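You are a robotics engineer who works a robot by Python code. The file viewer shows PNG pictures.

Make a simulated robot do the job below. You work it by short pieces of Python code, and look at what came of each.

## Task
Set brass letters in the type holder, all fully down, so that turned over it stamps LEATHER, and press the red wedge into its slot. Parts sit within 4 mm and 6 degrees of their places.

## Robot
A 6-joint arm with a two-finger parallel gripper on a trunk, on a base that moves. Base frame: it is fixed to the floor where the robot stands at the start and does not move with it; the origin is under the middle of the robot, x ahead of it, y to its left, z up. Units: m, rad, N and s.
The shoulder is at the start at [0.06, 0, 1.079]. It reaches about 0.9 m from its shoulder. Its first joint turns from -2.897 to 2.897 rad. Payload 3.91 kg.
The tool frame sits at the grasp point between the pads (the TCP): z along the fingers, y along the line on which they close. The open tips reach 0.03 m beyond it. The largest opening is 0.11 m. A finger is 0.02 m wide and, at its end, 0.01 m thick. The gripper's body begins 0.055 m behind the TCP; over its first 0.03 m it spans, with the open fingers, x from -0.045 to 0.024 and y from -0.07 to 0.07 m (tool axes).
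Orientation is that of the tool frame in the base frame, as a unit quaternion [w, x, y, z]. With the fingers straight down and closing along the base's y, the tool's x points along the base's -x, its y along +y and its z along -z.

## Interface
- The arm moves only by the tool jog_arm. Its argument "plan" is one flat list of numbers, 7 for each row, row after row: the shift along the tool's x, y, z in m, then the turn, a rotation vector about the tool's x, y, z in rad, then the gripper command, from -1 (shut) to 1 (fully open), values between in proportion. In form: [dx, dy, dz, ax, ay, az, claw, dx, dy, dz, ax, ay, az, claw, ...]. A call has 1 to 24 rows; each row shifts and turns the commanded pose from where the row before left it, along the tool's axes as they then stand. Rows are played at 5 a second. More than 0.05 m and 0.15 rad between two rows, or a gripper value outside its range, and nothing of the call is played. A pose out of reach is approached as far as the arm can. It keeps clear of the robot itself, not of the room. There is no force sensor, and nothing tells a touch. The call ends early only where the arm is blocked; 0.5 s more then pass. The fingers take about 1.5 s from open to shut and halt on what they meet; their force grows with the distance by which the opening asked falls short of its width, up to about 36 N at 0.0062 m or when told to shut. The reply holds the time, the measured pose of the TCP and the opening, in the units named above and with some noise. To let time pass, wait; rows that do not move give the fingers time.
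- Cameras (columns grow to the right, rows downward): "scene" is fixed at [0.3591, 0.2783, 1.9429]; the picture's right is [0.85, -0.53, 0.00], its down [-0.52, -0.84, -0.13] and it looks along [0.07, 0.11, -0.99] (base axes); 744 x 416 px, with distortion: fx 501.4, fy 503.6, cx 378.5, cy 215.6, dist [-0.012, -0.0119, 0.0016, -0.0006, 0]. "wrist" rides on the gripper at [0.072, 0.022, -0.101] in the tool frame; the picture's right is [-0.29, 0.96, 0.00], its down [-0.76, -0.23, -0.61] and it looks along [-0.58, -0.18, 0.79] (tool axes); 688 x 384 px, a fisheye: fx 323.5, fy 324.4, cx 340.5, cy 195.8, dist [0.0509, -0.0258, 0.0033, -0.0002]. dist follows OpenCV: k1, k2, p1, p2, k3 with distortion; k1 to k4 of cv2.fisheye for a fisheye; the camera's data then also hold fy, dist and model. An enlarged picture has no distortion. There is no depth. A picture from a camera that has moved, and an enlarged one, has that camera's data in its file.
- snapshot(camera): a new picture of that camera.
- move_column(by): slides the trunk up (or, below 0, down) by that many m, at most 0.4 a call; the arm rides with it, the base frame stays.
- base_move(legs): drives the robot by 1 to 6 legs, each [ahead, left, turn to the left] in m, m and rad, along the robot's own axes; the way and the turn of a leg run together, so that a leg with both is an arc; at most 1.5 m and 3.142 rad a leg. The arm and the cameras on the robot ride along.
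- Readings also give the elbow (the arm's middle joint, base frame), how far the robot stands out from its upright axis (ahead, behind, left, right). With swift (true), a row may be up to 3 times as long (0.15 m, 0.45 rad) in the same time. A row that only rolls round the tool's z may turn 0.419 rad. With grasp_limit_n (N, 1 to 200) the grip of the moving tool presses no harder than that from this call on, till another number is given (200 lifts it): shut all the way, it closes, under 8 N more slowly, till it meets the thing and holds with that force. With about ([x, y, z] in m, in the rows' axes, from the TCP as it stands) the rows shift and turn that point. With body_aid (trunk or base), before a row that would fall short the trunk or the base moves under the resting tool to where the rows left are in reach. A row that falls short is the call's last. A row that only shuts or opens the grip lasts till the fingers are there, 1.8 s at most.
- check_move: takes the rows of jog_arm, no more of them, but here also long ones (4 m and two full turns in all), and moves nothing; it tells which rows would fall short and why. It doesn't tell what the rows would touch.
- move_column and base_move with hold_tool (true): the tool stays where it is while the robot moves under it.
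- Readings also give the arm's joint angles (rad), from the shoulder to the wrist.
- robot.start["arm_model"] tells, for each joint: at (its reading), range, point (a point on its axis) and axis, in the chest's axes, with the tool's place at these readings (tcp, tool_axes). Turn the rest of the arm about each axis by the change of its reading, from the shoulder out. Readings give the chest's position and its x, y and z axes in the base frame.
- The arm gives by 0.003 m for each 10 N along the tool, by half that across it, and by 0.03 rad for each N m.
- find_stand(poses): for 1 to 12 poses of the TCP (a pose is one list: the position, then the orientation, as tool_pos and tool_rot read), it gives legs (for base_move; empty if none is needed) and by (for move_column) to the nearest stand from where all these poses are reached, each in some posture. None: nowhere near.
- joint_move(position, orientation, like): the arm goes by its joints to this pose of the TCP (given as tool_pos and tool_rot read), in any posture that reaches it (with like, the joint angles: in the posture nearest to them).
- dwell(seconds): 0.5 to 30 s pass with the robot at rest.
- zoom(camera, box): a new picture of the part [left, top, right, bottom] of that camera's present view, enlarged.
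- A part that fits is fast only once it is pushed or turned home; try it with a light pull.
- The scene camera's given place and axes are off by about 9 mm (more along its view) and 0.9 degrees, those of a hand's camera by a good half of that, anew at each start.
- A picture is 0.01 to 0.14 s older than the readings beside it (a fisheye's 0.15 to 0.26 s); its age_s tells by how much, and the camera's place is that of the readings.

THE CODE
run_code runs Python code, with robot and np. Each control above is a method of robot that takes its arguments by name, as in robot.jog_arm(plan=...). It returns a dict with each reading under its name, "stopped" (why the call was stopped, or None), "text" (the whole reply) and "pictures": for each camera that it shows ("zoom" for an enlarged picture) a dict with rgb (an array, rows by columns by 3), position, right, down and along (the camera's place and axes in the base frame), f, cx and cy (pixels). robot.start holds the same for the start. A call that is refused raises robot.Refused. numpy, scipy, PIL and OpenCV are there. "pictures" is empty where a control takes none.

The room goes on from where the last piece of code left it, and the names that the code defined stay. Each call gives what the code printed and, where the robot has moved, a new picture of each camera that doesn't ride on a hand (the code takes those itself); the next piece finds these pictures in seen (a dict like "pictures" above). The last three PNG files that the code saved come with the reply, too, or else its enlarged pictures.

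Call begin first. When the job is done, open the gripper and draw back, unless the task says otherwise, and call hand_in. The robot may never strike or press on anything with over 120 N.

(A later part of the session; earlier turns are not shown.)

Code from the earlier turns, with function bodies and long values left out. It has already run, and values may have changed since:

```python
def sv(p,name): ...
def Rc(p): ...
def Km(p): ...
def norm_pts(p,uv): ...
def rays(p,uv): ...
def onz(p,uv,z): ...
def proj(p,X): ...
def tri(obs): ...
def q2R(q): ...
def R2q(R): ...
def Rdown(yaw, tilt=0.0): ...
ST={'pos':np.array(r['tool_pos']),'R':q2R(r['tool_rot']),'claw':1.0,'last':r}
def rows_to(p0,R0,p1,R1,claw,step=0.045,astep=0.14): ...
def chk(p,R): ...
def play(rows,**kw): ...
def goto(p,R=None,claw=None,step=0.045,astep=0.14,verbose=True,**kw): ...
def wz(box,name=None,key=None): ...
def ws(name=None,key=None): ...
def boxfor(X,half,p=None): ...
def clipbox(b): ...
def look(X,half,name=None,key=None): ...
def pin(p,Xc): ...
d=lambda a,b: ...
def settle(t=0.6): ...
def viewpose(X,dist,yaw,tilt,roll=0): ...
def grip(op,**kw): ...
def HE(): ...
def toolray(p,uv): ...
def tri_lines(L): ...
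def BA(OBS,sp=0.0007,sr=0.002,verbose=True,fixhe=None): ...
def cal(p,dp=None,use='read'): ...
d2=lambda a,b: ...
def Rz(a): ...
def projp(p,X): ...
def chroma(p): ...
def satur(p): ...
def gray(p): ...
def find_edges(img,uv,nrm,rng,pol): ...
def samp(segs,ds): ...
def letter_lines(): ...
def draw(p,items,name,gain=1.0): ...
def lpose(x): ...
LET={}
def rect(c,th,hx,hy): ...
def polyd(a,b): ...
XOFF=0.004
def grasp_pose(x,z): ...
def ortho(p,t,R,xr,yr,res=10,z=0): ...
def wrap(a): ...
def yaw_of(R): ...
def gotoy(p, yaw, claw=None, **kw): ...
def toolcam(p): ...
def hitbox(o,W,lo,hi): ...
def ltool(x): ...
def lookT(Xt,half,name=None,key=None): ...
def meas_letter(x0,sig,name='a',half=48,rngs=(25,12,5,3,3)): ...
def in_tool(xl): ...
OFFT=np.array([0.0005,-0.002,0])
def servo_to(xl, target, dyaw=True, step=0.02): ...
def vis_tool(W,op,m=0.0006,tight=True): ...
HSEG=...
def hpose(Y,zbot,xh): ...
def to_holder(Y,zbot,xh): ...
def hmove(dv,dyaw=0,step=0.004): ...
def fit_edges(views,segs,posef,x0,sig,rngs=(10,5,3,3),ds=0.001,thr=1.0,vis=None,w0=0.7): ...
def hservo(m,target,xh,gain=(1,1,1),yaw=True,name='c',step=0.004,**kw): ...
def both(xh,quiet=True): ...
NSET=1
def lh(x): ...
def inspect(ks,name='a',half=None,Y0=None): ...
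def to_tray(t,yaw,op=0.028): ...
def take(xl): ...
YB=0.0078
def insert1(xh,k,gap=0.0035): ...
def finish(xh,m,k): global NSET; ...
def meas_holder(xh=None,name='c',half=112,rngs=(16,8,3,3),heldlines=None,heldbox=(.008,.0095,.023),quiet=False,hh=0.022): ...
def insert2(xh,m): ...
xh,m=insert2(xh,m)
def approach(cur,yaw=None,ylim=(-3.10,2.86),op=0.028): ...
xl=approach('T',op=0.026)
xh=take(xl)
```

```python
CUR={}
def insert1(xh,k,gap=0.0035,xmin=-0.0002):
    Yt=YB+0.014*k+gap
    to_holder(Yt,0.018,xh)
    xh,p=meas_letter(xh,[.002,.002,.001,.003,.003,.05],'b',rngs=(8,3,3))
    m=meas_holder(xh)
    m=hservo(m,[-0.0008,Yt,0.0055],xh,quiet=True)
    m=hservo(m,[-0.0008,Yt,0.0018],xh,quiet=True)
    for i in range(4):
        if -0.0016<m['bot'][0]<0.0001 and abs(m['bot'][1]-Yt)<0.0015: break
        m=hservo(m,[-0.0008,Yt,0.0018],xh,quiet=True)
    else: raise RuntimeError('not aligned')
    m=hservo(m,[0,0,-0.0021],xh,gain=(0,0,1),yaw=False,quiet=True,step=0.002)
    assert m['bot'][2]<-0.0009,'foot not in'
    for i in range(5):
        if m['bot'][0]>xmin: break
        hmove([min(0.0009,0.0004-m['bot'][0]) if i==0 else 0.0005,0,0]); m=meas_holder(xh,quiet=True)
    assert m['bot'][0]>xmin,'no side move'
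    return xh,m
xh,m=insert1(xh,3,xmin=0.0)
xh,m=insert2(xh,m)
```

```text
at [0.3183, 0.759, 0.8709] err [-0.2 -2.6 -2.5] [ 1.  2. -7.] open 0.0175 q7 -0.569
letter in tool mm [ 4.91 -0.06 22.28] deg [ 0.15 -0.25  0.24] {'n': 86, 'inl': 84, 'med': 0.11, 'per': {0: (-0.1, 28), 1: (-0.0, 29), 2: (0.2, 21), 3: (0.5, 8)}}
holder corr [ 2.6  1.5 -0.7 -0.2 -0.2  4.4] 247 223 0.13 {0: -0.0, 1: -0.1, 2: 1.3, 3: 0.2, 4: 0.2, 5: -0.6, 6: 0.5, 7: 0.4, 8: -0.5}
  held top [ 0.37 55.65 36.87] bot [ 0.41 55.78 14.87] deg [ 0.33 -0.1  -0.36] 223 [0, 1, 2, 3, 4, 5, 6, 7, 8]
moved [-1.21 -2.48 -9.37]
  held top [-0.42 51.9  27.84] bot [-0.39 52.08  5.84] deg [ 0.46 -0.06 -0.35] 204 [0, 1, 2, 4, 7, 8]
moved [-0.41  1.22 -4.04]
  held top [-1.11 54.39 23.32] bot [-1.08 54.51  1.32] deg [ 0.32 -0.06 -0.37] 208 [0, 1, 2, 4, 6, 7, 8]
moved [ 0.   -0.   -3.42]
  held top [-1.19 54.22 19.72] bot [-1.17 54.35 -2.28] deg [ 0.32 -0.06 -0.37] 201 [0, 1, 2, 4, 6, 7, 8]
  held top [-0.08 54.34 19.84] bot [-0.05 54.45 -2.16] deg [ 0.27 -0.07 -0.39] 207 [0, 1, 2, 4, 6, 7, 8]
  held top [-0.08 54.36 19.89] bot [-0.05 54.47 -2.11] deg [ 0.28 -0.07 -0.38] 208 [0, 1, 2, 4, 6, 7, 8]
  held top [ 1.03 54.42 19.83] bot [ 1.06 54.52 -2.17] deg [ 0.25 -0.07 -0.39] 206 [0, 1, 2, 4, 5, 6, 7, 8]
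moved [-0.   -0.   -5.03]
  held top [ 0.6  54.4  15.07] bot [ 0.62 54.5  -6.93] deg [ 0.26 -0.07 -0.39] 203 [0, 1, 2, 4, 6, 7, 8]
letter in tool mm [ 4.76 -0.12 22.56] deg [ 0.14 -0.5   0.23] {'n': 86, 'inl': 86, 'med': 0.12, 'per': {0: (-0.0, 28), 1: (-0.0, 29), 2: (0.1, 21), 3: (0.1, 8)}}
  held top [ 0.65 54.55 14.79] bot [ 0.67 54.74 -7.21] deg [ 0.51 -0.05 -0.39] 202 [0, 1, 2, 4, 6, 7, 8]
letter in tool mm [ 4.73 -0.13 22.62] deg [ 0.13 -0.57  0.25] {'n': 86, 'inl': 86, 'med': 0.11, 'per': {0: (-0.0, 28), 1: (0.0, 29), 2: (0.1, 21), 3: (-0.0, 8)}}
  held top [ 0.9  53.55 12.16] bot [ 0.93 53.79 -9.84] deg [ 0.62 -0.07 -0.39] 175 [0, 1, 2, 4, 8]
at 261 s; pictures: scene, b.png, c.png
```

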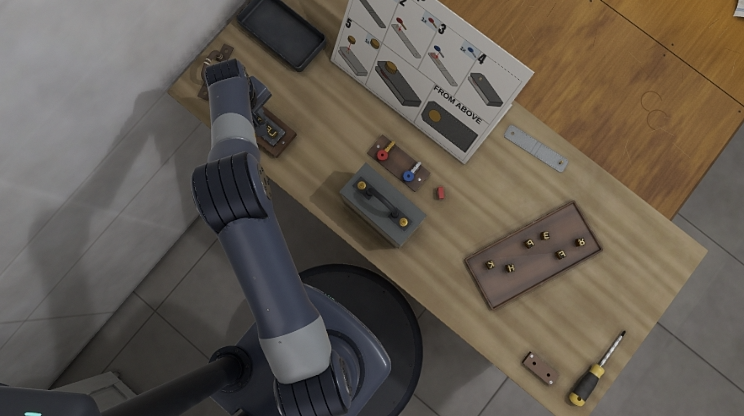

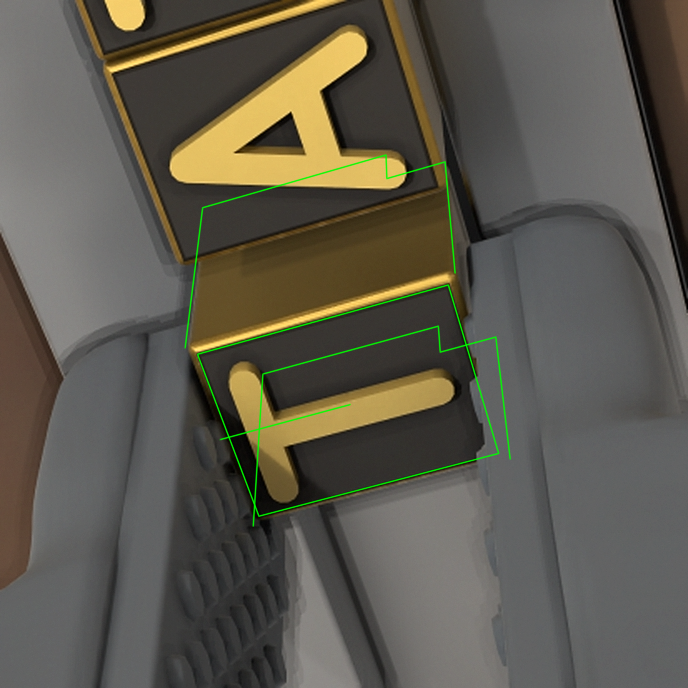

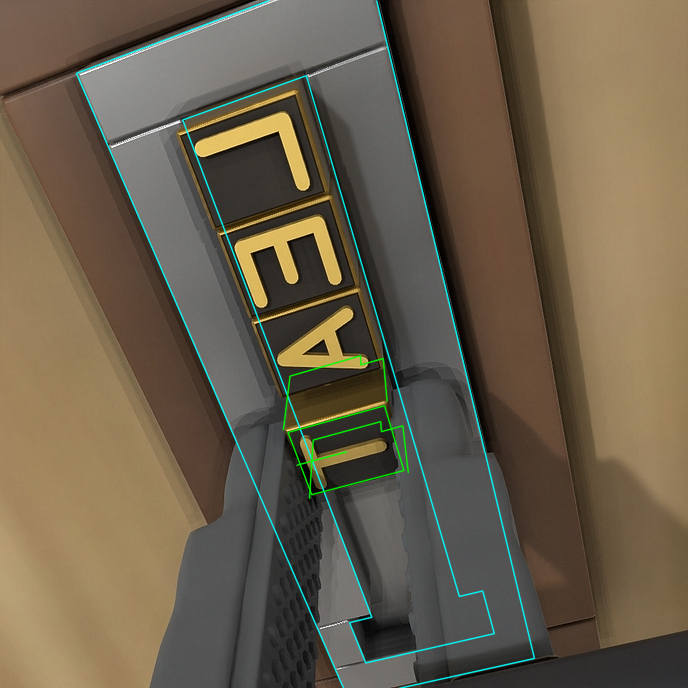

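```python
finish(xh,m,3)
```

```text
letter in tool mm [ 4.72 -0.13 22.64] deg [ 0.13 -0.56  0.24] {'n': 86, 'inl': 86, 'med': 0.09, 'per': {0: (-0.0, 28), 1: (0.0, 29), 2: (0.1, 21), 3: (-0.0, 8)}}
  held top [ 0.36 49.99 11.93] bot [  0.38  50.22 -10.07] deg [ 0.6  -0.06 -0.37] 183 [0, 1, 2, 4, 8]
letter in tool mm [ 4.73 -0.15 22.62] deg [ 0.12 -0.54  0.23] {'n': 86, 'inl': 85, 'med': 0.08, 'per': {0: (-0.0, 28), 1: (-0.0, 29), 2: (0.0, 21), 3: (-0.0, 8)}}
  held top [-0.06 49.58 11.82] bot [  0.02  49.8  -10.18] deg [ 0.56 -0.2  -0.33] 184 [0, 1, 2, 4, 5, 8]
letter in tool mm [ 4.72 -0.14 22.65] deg [ 0.11 -0.55  0.21] {'n': 86, 'inl': 86, 'med': 0.08, 'per': {0: (-0.0, 28), 1: (-0.0, 29), 2: (0.0, 21), 3: (0.0, 8)}}
  held top [-0.06 49.8  10.85] bot [  0.02  50.02 -11.15] deg [ 0.56 -0.2  -0.32] 180 [0, 1, 2, 4, 8]
holder corr [ 1.3  0.4 -0.3  1.5  4.5  5.7] 435 434 0.2 {0: -0.1, 1: -0.3, 2: 0.0, 3: 0.2, 4: 0.3, 5: -0.3, 7: 0.0, 8: -0.4, 9: -0.9}
  tcp in holder [ 0.37 54.27 63.83]
 letter 1 [ 0.08 21.47  8.52] [ 0.02  0.03 -0.01] 100 100 0.19
 letter 2 [ 0.02 35.65  8.62] [0.03 0.02 0.12] 100 100 0.17
 letter 3 [ 0.03 50.47  8.45] [-0.    0.01  0.05] 100 100 0.08
at 270 s; pictures: scene, b.png, c.png, a.png
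```

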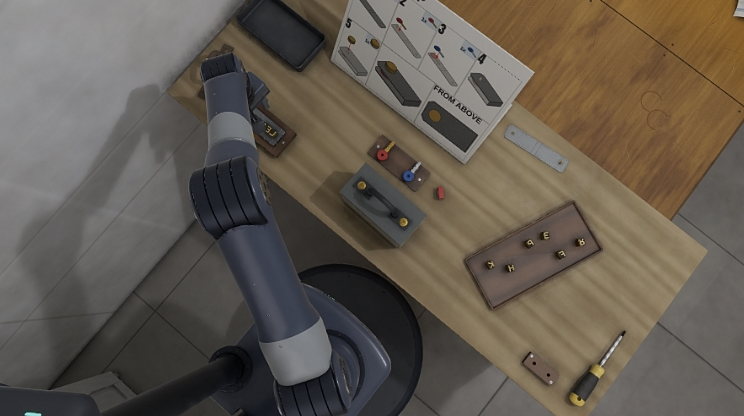

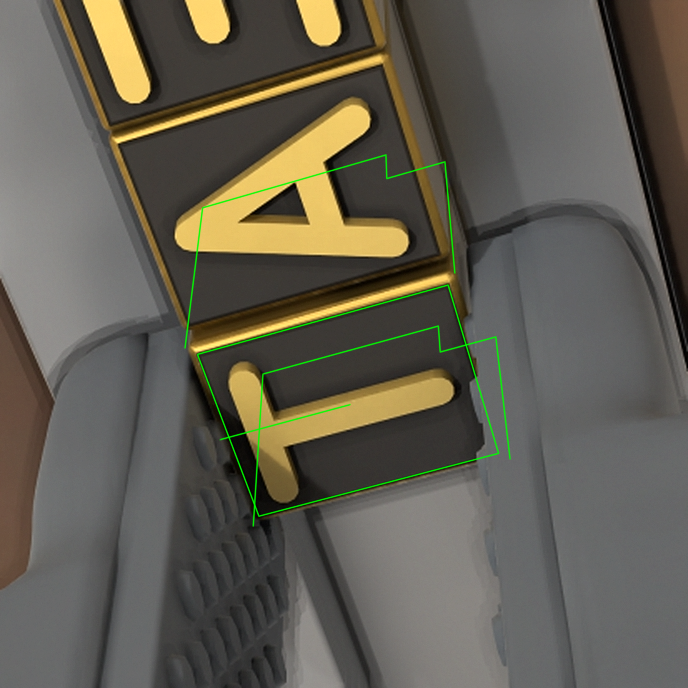

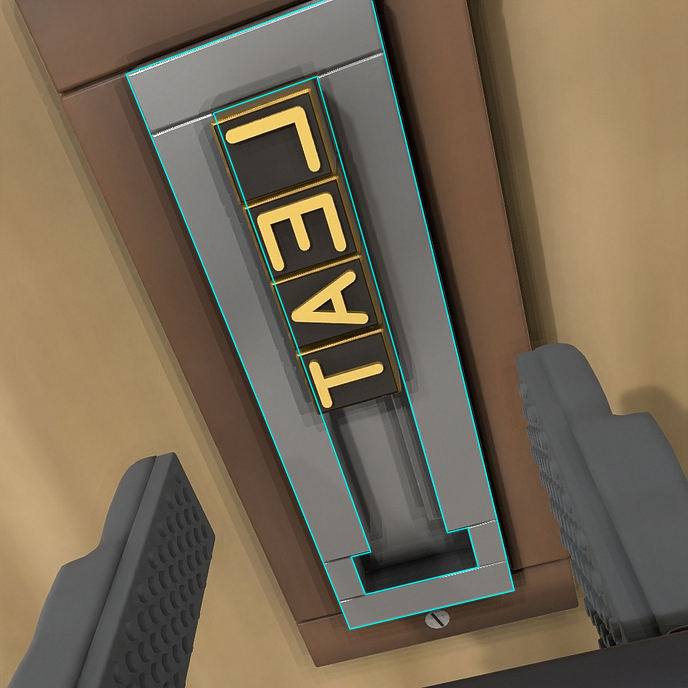

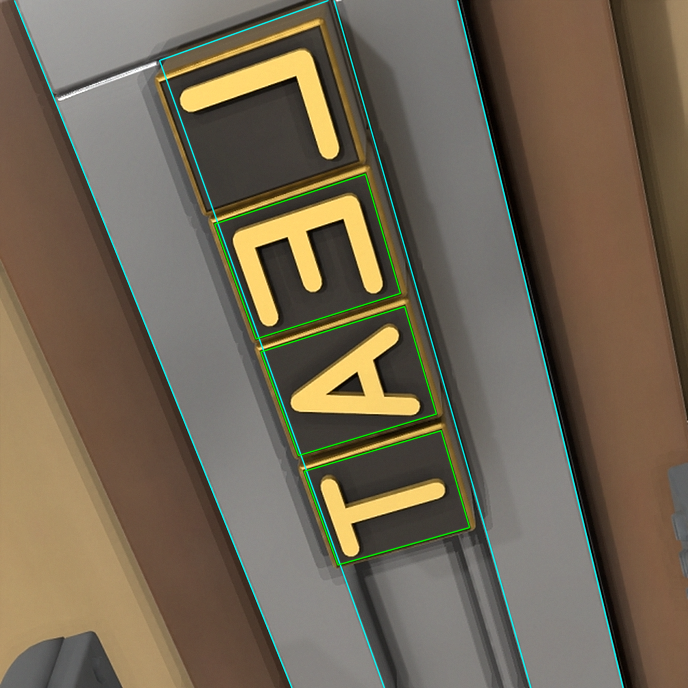

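```python
xl=approach('H')
assert abs(xl[1])<0.002 and 0.0205<xl[2]<0.0245 and 0.003<xl[0]<0.0062
xh=take(xl)
```

```text
at [0.6345, 0.1552, 0.8575] err [-0.2 -0.8 -2.5] [0. 2. 0.] open 0.0284 q7 -2.876
letter in tool mm [ 6.07  0.53 52.89] deg [ 0.01  0.07 -1.22] {'n': 100, 'inl': 100, 'med': 0.24, 'per': {0: (-0.2, 29), 1: (-0.2, 29), 2: (0.3, 21), 3: (0.2, 21)}}
at [0.6354, 0.1532, 0.8398] err [-0.8 -1.7 -2.3] [-4.  3. -5.] open 0.0284 q7 -2.896
letter in tool mm [ 4.07 -0.15 34.61] deg [ 0.01  0.01 -0.2 ] {'n': 100, 'inl': 100, 'med': 0.22, 'per': {0: (-0.3, 29), 1: (-0.2, 29), 2: (0.2, 21), 3: (0.1, 21)}}
at [0.6361, 0.1536, 0.8268] err [ 0.1 -1.6 -3.4] [-4.  3.  2.] open 0.0284 q7 -2.902
letter in tool mm [ 3.98  0.68 21.61] deg [ 0.03 -0.03  0.34] {'n': 100, 'inl': 100, 'med': 0.22, 'per': {0: (-0.2, 29), 1: (-0.2, 29), 2: (0.1, 21), 3: (0.0, 21)}}
opening 0.0172
at [0.637, 0.1526, 0.8684] err [ 1.  -2.6 -1.8] [-5.  5.  2.] open 0.0172 q7 -2.904
letter in tool mm [ 4.03 -0.03 21.33] deg [ 0.22 -0.16  0.17] {'n': 81, 'inl': 81, 'med': 0.12, 'per': {0: (-0.0, 27), 1: (0.1, 29), 2: (-0.0, 21), 3: (-0.3, 4)}}
at 285 s; pictures: scene, a.png, b.png
```

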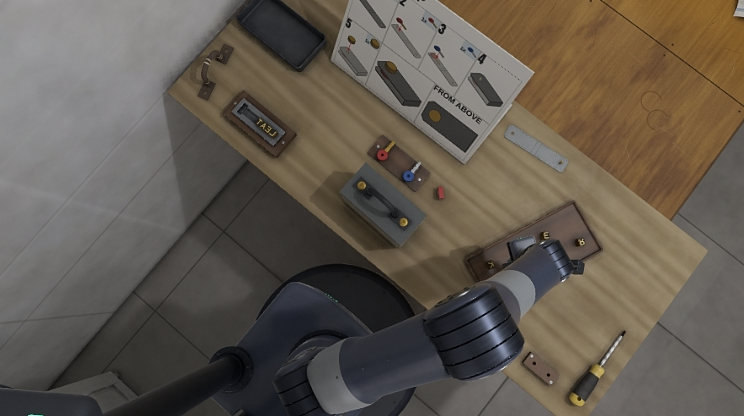

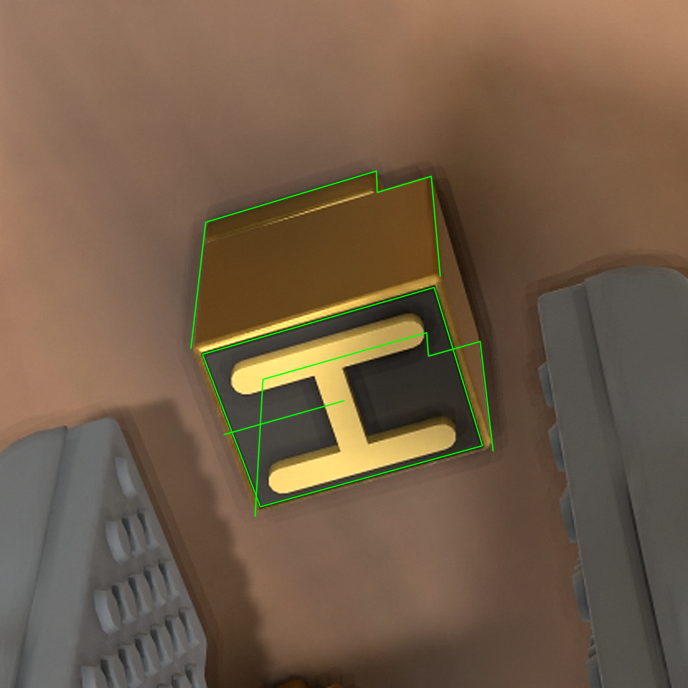

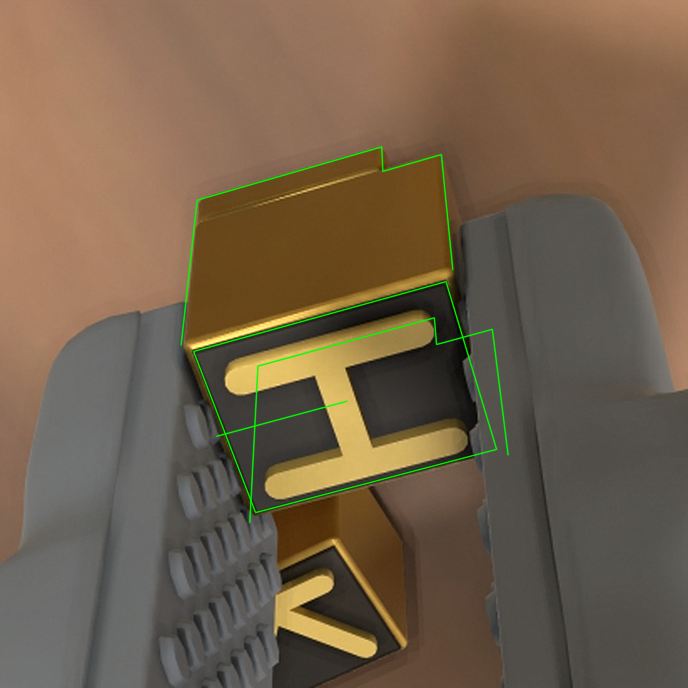

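```python
HSEG.append(((10.3,99.9,0),(13.8,99.9,0),(0,1,0),-1)); HSEG.append(((-10.3,99.9,0),(-13.8,99.9,0),(0,1,0),-1))
OFFH=np.array([0.0002,-0.0015,-0.002])
xh,m=insert1(xh,4,gap=0.004)
xh,m=insert2(xh,m)
```

```text
at [0.3146, 0.7737, 0.8716] err [ 0.5 -0.4 -2.4] [ 1.  4. -4.] open 0.0172 q7 -0.559
letter in tool mm [ 4.08 -0.06 21.32] deg [ 0.23 -0.12  0.13] {'n': 82, 'inl': 82, 'med': 0.08, 'per': {0: (0.1, 27), 1: (0.0, 29), 2: (-0.1, 21), 3: (-0.3, 5)}}
holder corr [ 0.9 -0.4 -0.  -0.3  0.   0.8] 190 190 0.08 {0: -0.0, 1: -0.0, 3: 0.3, 4: 0.9, 5: -0.6, 7: 0.4, 8: -0.7}
  held top [-0.06 70.09 39.43] bot [-0.03 70.15 17.43] deg [ 0.14 -0.08 -0.14] 190 [0, 1, 3, 4, 5, 7, 8]
moved [ -0.77  -2.35 -11.93]
  held top [-0.31 66.94 27.03] bot [-0.25 66.96  5.03] deg [ 0.04 -0.15 -0.17] 183 [0, 1, 3, 4, 6, 7, 8, 10]
moved [-0.55  0.84 -3.23]
  held top [-0.48 68.38 24.09] bot [-0.45 68.44  2.09] deg [ 0.15 -0.07 -0.13] 177 [0, 1, 3, 4, 5, 7, 8, 10]
moved [ 0.   -0.   -4.19]
  held top [-0.59 68.38 19.44] bot [-0.57 68.38 -2.56] deg [ 0.   -0.05 -0.17] 171 [0, 1, 3, 4, 6, 7, 8, 10]
  held top [ 0.69 67.32 19.83] bot [ 0.7  67.39 -2.17] deg [ 0.2  -0.01 -0.15] 176 [0, 1, 3, 4, 7, 8, 10]
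moved [-0.   -0.   -5.03]
  held top [ 0.9  67.8  14.55] bot [ 0.87 67.84 -7.45] deg [ 0.08  0.07 -0.17] 174 [0, 1, 3, 4, 6, 7, 8, 10]
letter in tool mm [ 4.14 -0.04 21.2 ] deg [0.22 0.07 0.1 ] {'n': 82, 'inl': 82, 'med': 0.07, 'per': {0: (-0.0, 27), 1: (-0.0, 29), 2: (0.1, 21), 3: (-0.1, 5)}}
  held top [ 0.87 67.75 14.66] bot [ 0.84 67.71 -7.34] deg [-0.1   0.08 -0.14] 174 [0, 1, 3, 4, 6, 7, 8, 10]
letter in tool mm [ 4.16 -0.03 21.18] deg [0.21 0.09 0.09] {'n': 82, 'inl': 82, 'med': 0.07, 'per': {0: (-0.0, 27), 1: (0.0, 29), 2: (0.1, 21), 3: (-0.1, 5)}}
  held top [-0.13 68.64 12.73] bot [-0.11 68.61 -9.27] deg [-0.08 -0.06 -0.13] 169 [0, 1, 3, 4, 7, 8, 10]
at 303 s; pictures: scene, b.png, c.png
```

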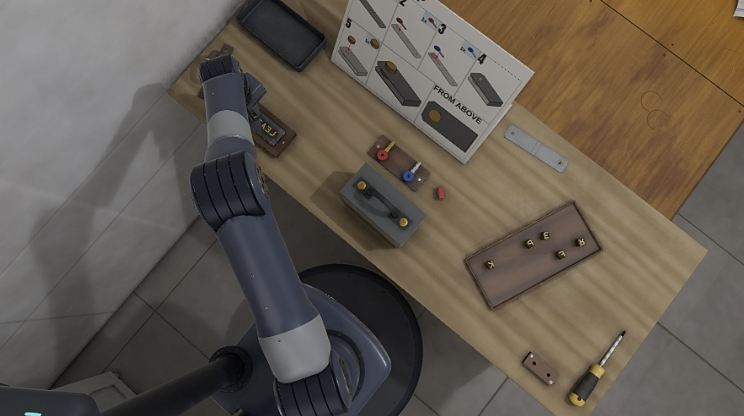

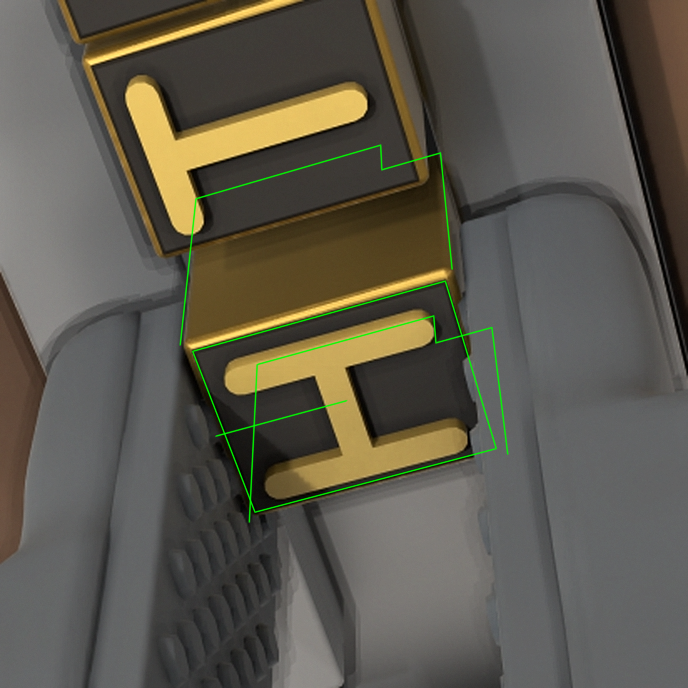

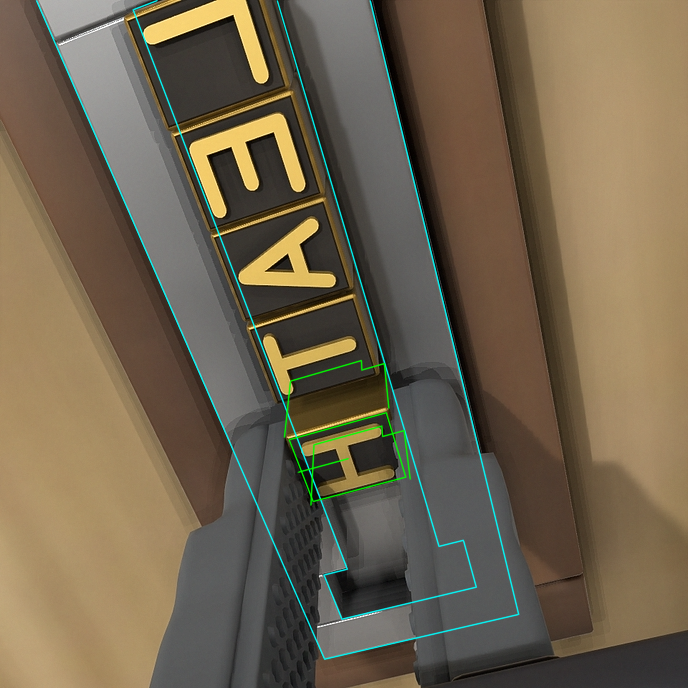

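```python
def finish(xh,m,k):
    global NSET
    Yk=YB+0.014*k
    hmove([np.clip(0.0001-m['bot'][0],-0.0005,0.0005),Yk-0.0005-m['bot'][1],np.clip(-0.0103-m['bot'][2],-0.0012,0.001)],step=0.001); xh,m=both(xh)
    pushed=0;stall=0
    for i in range(4):
        y0=m['bot'][1]; hmove([0,-0.0007,0],step=0.001); xh,m=both(xh); pushed+=0.0007
        stall=stall+1 if y0-m['bot'][1]<0.0002 else 0
        if stall>=2: break
    hmove([0,0.0007,-0.0119-m['bot'][2]],step=0.001); xh,m=both(xh)
    grip(0.028); settle()
    hmove([0,0,0.03],step=0.01); NSET=k+1
    grip(0.06); settle()
    ks=list(range(max(0,k-2),k+1))
    return inspect(ks,Y0=[YB+0.014*j for j in ks])
finish(xh,m,4)
```

```text
letter in tool mm [ 4.16 -0.03 21.17] deg [0.2  0.12 0.1 ] {'n': 82, 'inl': 82, 'med': 0.06, 'per': {0: (0.0, 27), 1: (-0.0, 29), 2: (-0.0, 21), 3: (-0.1, 5)}}
  held top [ 0.07 63.63 11.76] bot [  0.01  63.6  -10.24] deg [-0.07  0.17 -0.16] 178 [0, 1, 4, 6, 7, 8, 10]
letter in tool mm [ 4.14 -0.03 21.2 ] deg [0.18 0.1  0.08] {'n': 82, 'inl': 82, 'med': 0.06, 'per': {0: (-0.0, 27), 1: (-0.0, 29), 2: (0.0, 21), 3: (-0.0, 5)}}
  held top [ 0.18 63.63 11.73] bot [  0.11  63.61 -10.27] deg [-0.06  0.19 -0.15] 178 [0, 1, 4, 6, 7, 8, 10]
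letter in tool mm [ 4.17 -0.03 21.15] deg [0.17 0.11 0.09] {'n': 82, 'inl': 82, 'med': 0.06, 'per': {0: (-0.0, 27), 1: (-0.0, 29), 2: (0.0, 21), 3: (0.0, 5)}}
  held top [ 0.16 63.45 11.76] bot [  0.22  63.53 -10.24] deg [ 0.21 -0.17 -0.14] 179 [0, 1, 4, 6, 7, 8, 10]
letter in tool mm [ 4.15 -0.03 21.18] deg [0.16 0.1  0.06] {'n': 82, 'inl': 82, 'med': 0.07, 'per': {0: (0.0, 27), 1: (-0.0, 29), 2: (0.1, 21), 3: (-0.0, 5)}}
  held top [ 0.05 63.53 10.37] bot [  0.04  63.55 -11.63] deg [ 0.06  0.03 -0.08] 177 [0, 1, 4, 6, 7, 8, 10]
holder corr [ 0.6  0.6 -0.3 -0.4 -0.3  2.2] 374 368 0.09 {0: 0.0, 1: -0.1, 3: 0.1, 4: 0.2, 5: -0.5, 7: 0.3, 8: -0.5, 9: -1.2, 10: 0.5, 11: 0.6}
  tcp in holder [-0.2  66.26 60.18]
 letter 2 [ 0.21 35.91  8.52] [ 0.02  0.03 -0.  ] 100 100 0.14
 letter 3 [ 0.26 50.03  8.68] [ 0.04  0.03 -0.  ] 100 100 0.23
 letter 4 [ 0.24 64.31  8.36] [0.   0.02 0.06] 100 100 0.11
at 313 s; pictures: scene, b.png, c.png, a.png
```

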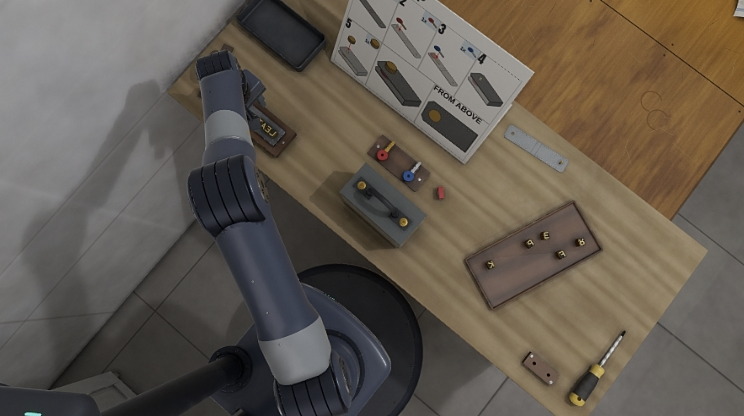

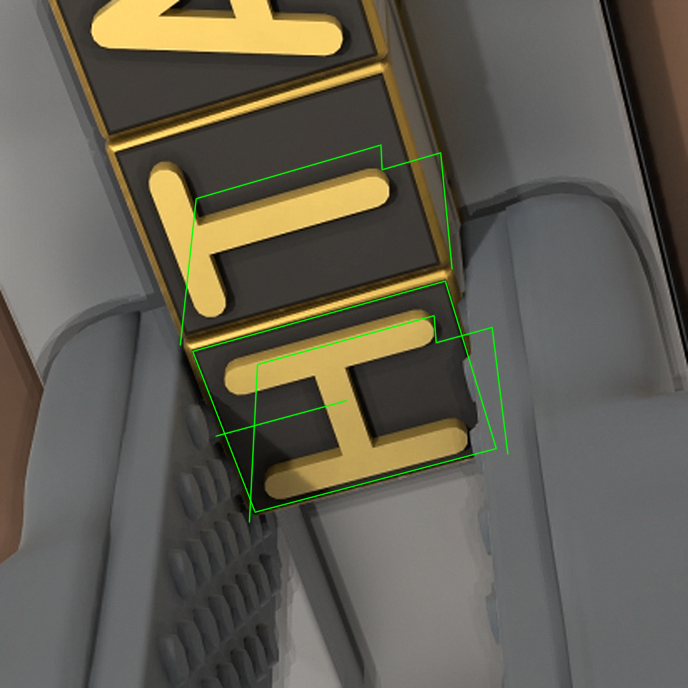

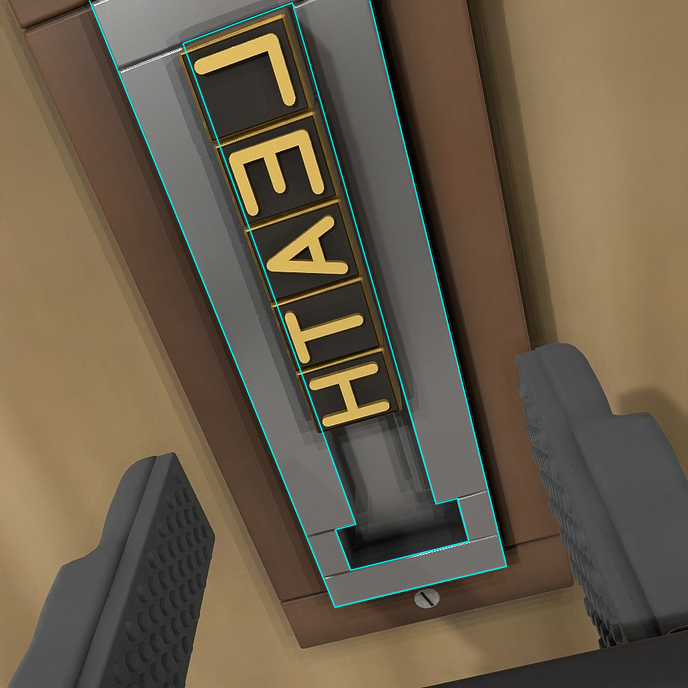

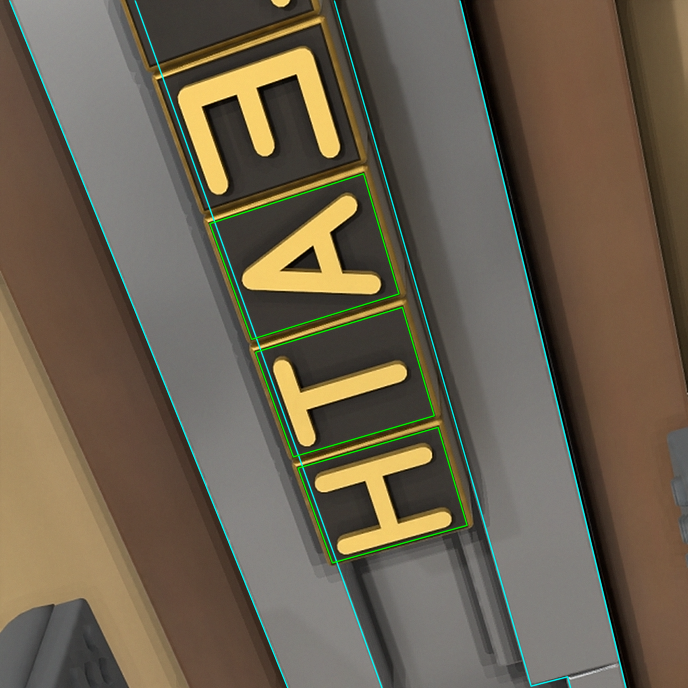

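```python
xl=approach('E2')
assert abs(xl[1])<0.002 and 0.0205<xl[2]<0.0245 and 0.003<xl[0]<0.0062
xh=take(xl)
```

```text
at [0.7539, 0.1694, 0.8583] err [ 0.6 -1.2 -1.7] [-2.  0.  3.] open 0.0285 q7 0.435
letter in tool mm [ 3.46  0.51 53.24] deg [-0.13 -0.04 -0.24] {'n': 100, 'inl': 100, 'med': 0.39, 'per': {0: (-0.4, 29), 1: (-0.4, 29), 2: (0.5, 21), 3: (0.3, 21)}}
at [0.7549, 0.1688, 0.8402] err [ 0.6 -1.8 -1.6] [-2.  0. -1.] open 0.0285 q7 0.435
letter in tool mm [ 4.51  0.4  34.49] deg [-0.15 -0.12 -0.28] {'n': 100, 'inl': 100, 'med': 0.38, 'per': {0: (-0.4, 29), 1: (-0.4, 29), 2: (0.4, 21), 3: (0.3, 21)}}
at [0.7548, 0.1693, 0.8277] err [ 0.5 -1.8 -2.3] [-2.  0. -6.] open 0.0285 q7 0.435
letter in tool mm [ 4.45  0.48 21.08] deg [-0.16 -0.21 -0.29] {'n': 100, 'inl': 100, 'med': 0.36, 'per': {0: (-0.5, 29), 1: (-0.3, 29), 2: (0.3, 21), 3: (0.3, 21)}}
opening 0.0174
at [0.7554, 0.1681, 0.8688] err [ 1.1 -3.  -1.2] [-1.  2.  4.] open 0.0174 q7 0.428
letter in tool mm [ 4.98  0.   20.89] deg [ 0.15 -0.24  0.39] {'n': 85, 'inl': 85, 'med': 0.17, 'per': {0: (-0.1, 28), 1: (-0.1, 29), 2: (0.2, 21), 3: (0.5, 7)}}
at 329 s; pictures: scene, a.png, b.png
```

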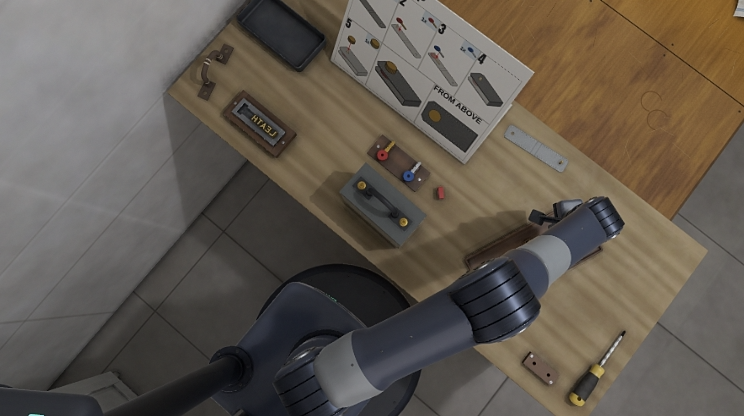

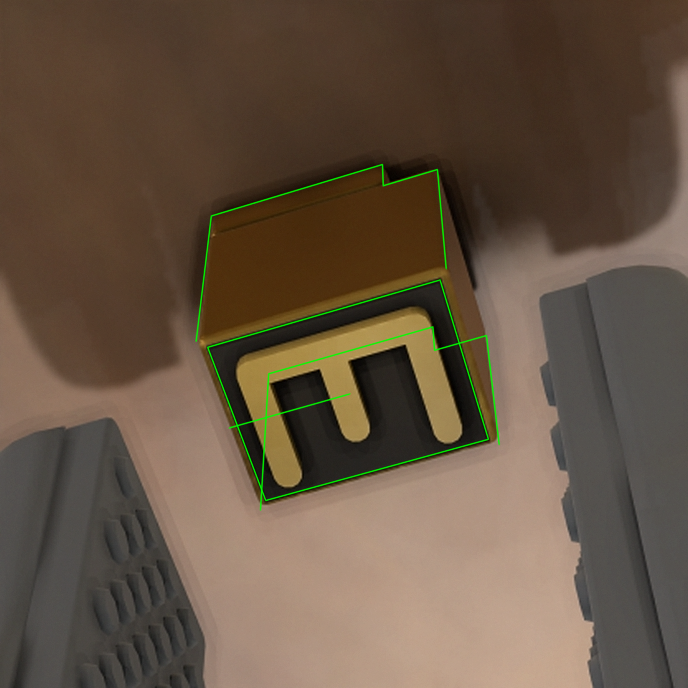

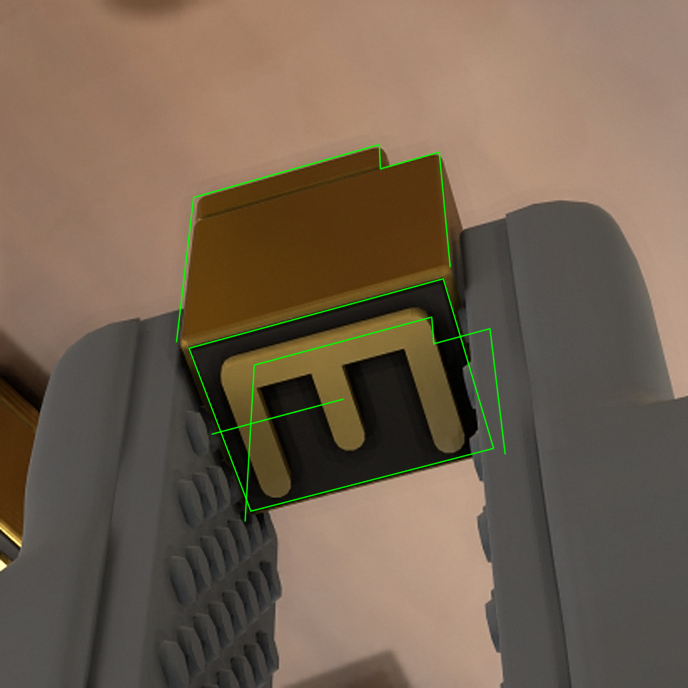

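```python
xh,m=insert1(xh,5,gap=0.0035,xmin=0.0)
xh,m=insert2(xh,m)
```

```text
at [0.3123, 0.7862, 0.8701] err [ 2.8 -1.6 -3.5] [-4.  1. -4.] open 0.0174 q7 -0.545
letter in tool mm [ 4.85 -0.05 21.17] deg [ 0.12 -0.26  0.29] {'n': 85, 'inl': 85, 'med': 0.1, 'per': {0: (-0.1, 28), 1: (-0.0, 29), 2: (0.1, 21), 3: (0.2, 7)}}
holder corr [ 2.9  0.5 -0.5 -0.2  0.5  1.8] 167 167 0.07 {0: -0.0, 1: -0.1, 3: 0.0, 5: -0.8}
  held top [ 2.95 83.4  37.95] bot [ 2.96 83.42 15.95] deg [ 0.06 -0.02 -0.4 ] 167 [0, 1, 3, 5]
moved [ -3.76  -2.12 -10.45]
  held top [-0.99 81.67 27.32] bot [-0.99 81.69  5.32] deg [ 0.05 -0.   -0.44] 165 [0, 1, 3, 7]
moved [ 0.19 -0.39 -3.52]
  held top [-1.34 80.57 24.17] bot [-1.35 80.6   2.17] deg [ 0.09  0.04 -0.4 ] 163 [0, 1, 3, 5, 7]
moved [ 0.   -0.   -4.27]
  held top [-1.24 80.85 19.98] bot [-1.23 80.87 -2.02] deg [ 0.05 -0.01 -0.44] 160 [0, 1, 3, 7]
  held top [-0.13 80.41 19.93] bot [-0.06 80.47 -2.07] deg [ 0.17 -0.19 -0.42] 159 [0, 1, 3, 7]
  held top [-0.14 80.47 20.01] bot [-0.07 80.54 -1.99] deg [ 0.17 -0.19 -0.42] 159 [0, 1, 3, 7]
  held top [-0.14 80.47 20.  ] bot [-0.07 80.54 -2.  ] deg [ 0.17 -0.19 -0.42] 159 [0, 1, 3, 7]
  held top [ 0.96 80.54 19.96] bot [ 1.04 80.6  -2.04] deg [ 0.17 -0.19 -0.43] 158 [0, 1, 3, 7]
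moved [-0.   -0.   -5.16]
  held top [ 0.82 79.98 13.91] bot [ 0.9  80.05 -8.09] deg [ 0.18 -0.2  -0.41] 154 [0, 1, 3, 7]
letter in tool mm [ 4.8  -0.06 21.25] deg [ 0.11 -0.32  0.29] {'n': 85, 'inl': 85, 'med': 0.07, 'per': {0: (-0.0, 28), 1: (-0.0, 29), 2: (0.1, 21), 3: (0.0, 7)}}
  held top [ 0.83 80.02 13.83] bot [ 0.9  80.11 -8.17] deg [ 0.24 -0.18 -0.41] 154 [0, 1, 3, 7]
letter in tool mm [ 4.79 -0.07 21.27] deg [ 0.09 -0.34  0.29] {'n': 85, 'inl': 85, 'med': 0.08, 'per': {0: (-0.0, 28), 1: (-0.0, 29), 2: (0.0, 21), 3: (-0.0, 7)}}
  held top [ 0.47 80.59 12.44] bot [ 0.54 80.69 -9.56] deg [ 0.25 -0.16 -0.42] 153 [0, 1, 3, 7]
at 351 s; pictures: scene, b.png, c.png
```

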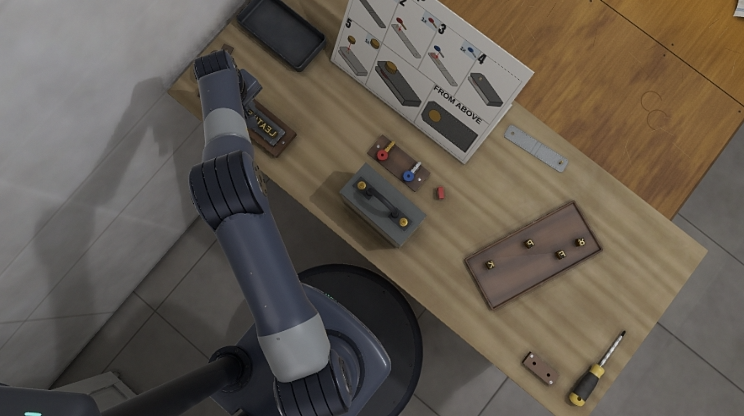

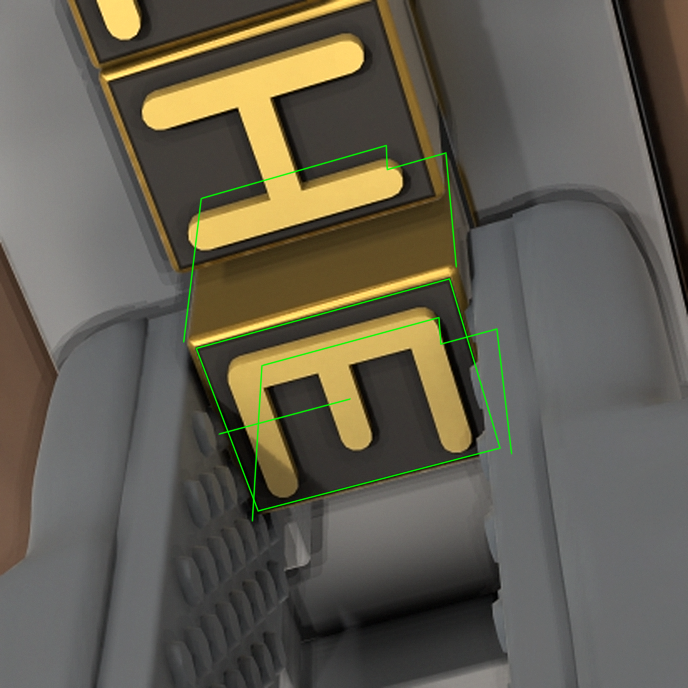

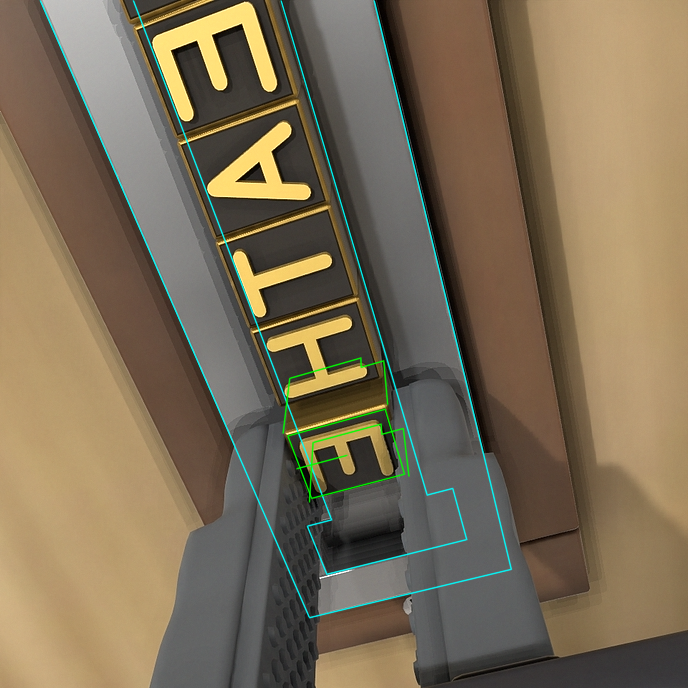

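```python
finish(xh,m,5)
```

```text
letter in tool mm [ 4.8  -0.07 21.25] deg [ 0.08 -0.32  0.26] {'n': 85, 'inl': 85, 'med': 0.08, 'per': {0: (0.0, 28), 1: (0.0, 29), 2: (-0.0, 21), 3: (0.0, 7)}}
  held top [ 0.12 77.37 12.14] bot [ 0.16 77.47 -9.86] deg [ 0.26 -0.1  -0.36] 154 [0, 1, 3, 5, 7]
letter in tool mm [ 4.83 -0.06 21.2 ] deg [ 0.07 -0.28  0.26] {'n': 85, 'inl': 85, 'med': 0.08, 'per': {0: (-0.0, 28), 1: (0.0, 29), 2: (0.1, 21), 3: (0.0, 7)}}
  held top [ 0.13 77.35 12.2 ] bot [ 0.16 77.43 -9.8 ] deg [ 0.22 -0.08 -0.37] 154 [0, 1, 3, 5, 7]
letter in tool mm [ 4.78 -0.08 21.28] deg [ 0.05 -0.35  0.23] {'n': 85, 'inl': 84, 'med': 0.09, 'per': {0: (-0.0, 28), 1: (-0.0, 29), 2: (0.1, 21), 3: (-0.0, 7)}}
  held top [-0.09 77.14 12.24] bot [-0.07 77.34 -9.76] deg [ 0.52 -0.06 -0.25] 155 [0, 1, 3, 5, 7]
letter in tool mm [ 4.76 -0.09 21.32] deg [ 0.03 -0.37  0.22] {'n': 85, 'inl': 85, 'med': 0.08, 'per': {0: (-0.0, 28), 1: (-0.0, 29), 2: (0.1, 21), 3: (0.1, 7)}}
  held top [-0.11 77.22 10.79] bot [ -0.07  77.4  -11.21] deg [ 0.45 -0.12 -0.27] 154 [0, 1, 3, 7]
holder corr [ 1.2 -0.7 -1.   0.5  0.3  2.4] 311 304 0.08 {0: -0.0, 1: -0.0, 3: 0.1, 4: 0.3, 5: -0.6, 7: 0.4, 8: -0.4, 9: -1.3, 10: 0.5, 11: 0.8}
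  tcp in holder [-0.91 80.93 61.23]
 letter 3 [ 0.18 49.73  8.59] [ 0.02  0.03 -0.05] 100 100 0.15
 letter 4 [ 0.09 63.89  8.63] [ 0.03  0.03 -0.05] 100 100 0.16
 letter 5 [ 0.09 78.21  8.29] [-0.01  0.01 -0.09] 100 100 0.11
at 360 s; pictures: scene, b.png, c.png, a.png
```

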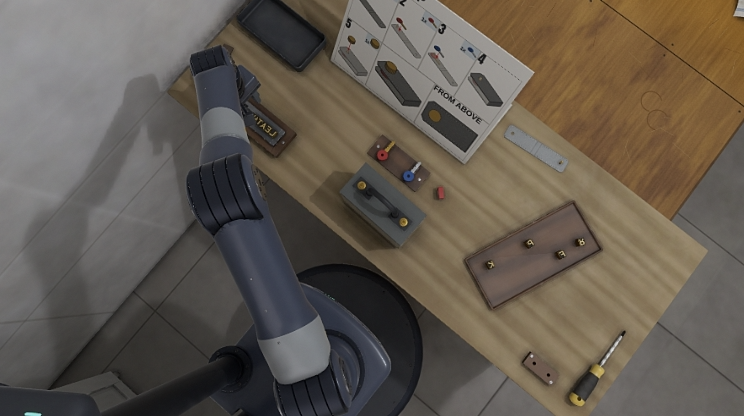

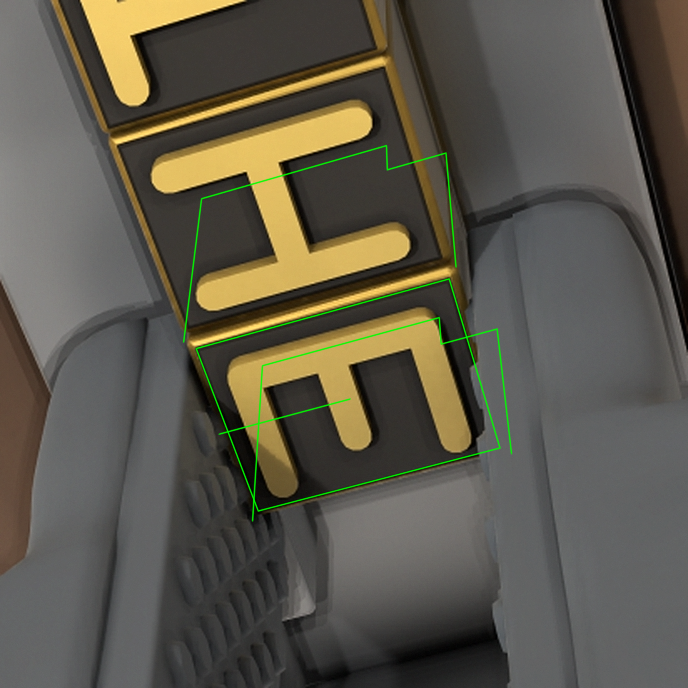

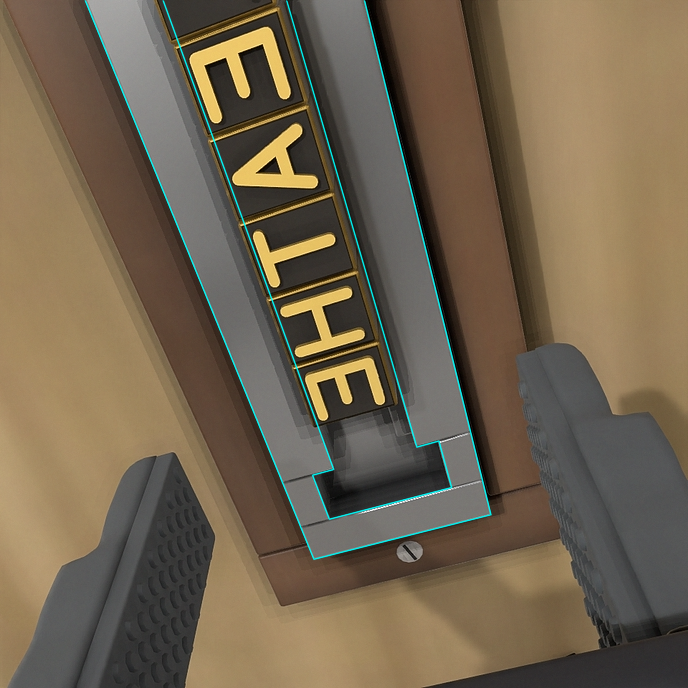

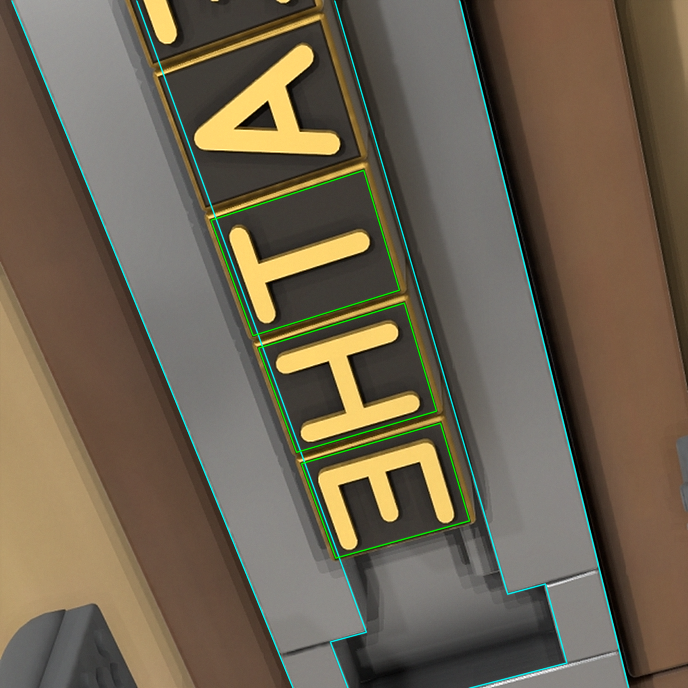

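```python
xl=approach('R')
assert abs(xl[1])<0.002 and 0.0205<xl[2]<0.0245 and 0.003<xl[0]<0.0062
xh=take(xl)
```

```text
at [0.8141, 0.1136, 0.8579] err [-0.3 -1.6 -2.1] [-2.  0. -9.] open 0.029 q7 0.225
letter in tool mm [ 2.23  1.75 53.23] deg [-0.13 -0.04  0.15] {'n': 100, 'inl': 100, 'med': 0.34, 'per': {0: (-0.3, 29), 1: (-0.3, 29), 2: (0.4, 21), 3: (0.3, 21)}}
at [0.8169, 0.1146, 0.8406] err [-0.1 -1.6 -1.2] [-2.  0. -6.] open 0.029 q7 0.229
letter in tool mm [ 4.18  0.01 34.63] deg [-0.15 -0.11  0.14] {'n': 100, 'inl': 100, 'med': 0.33, 'per': {0: (-0.4, 29), 1: (-0.3, 29), 2: (0.4, 21), 3: (0.3, 21)}}
at [0.8152, 0.1127, 0.8287] err [-1.9 -3.5 -1.1] [-2.  0. -4.] open 0.029 q7 0.227
letter in tool mm [ 3.83  0.65 22.7 ] deg [-0.17 -0.19  0.13] {'n': 100, 'inl': 100, 'med': 0.35, 'per': {0: (-0.4, 29), 1: (-0.3, 29), 2: (0.4, 21), 3: (0.3, 21)}}
opening 0.0173
at [0.8172, 0.1157, 0.8673] err [ 0.1 -0.5 -2.5] [-3.  5. -2.] open 0.0173 q7 0.23
letter in tool mm [ 3.58  0.01 21.63] deg [ 0.17 -0.24  0.1 ] {'n': 81, 'inl': 81, 'med': 0.15, 'per': {0: (-0.1, 27), 1: (-0.1, 29), 2: (0.1, 21), 3: (0.5, 4)}}
at 376 s; pictures: scene, a.png, b.png
```

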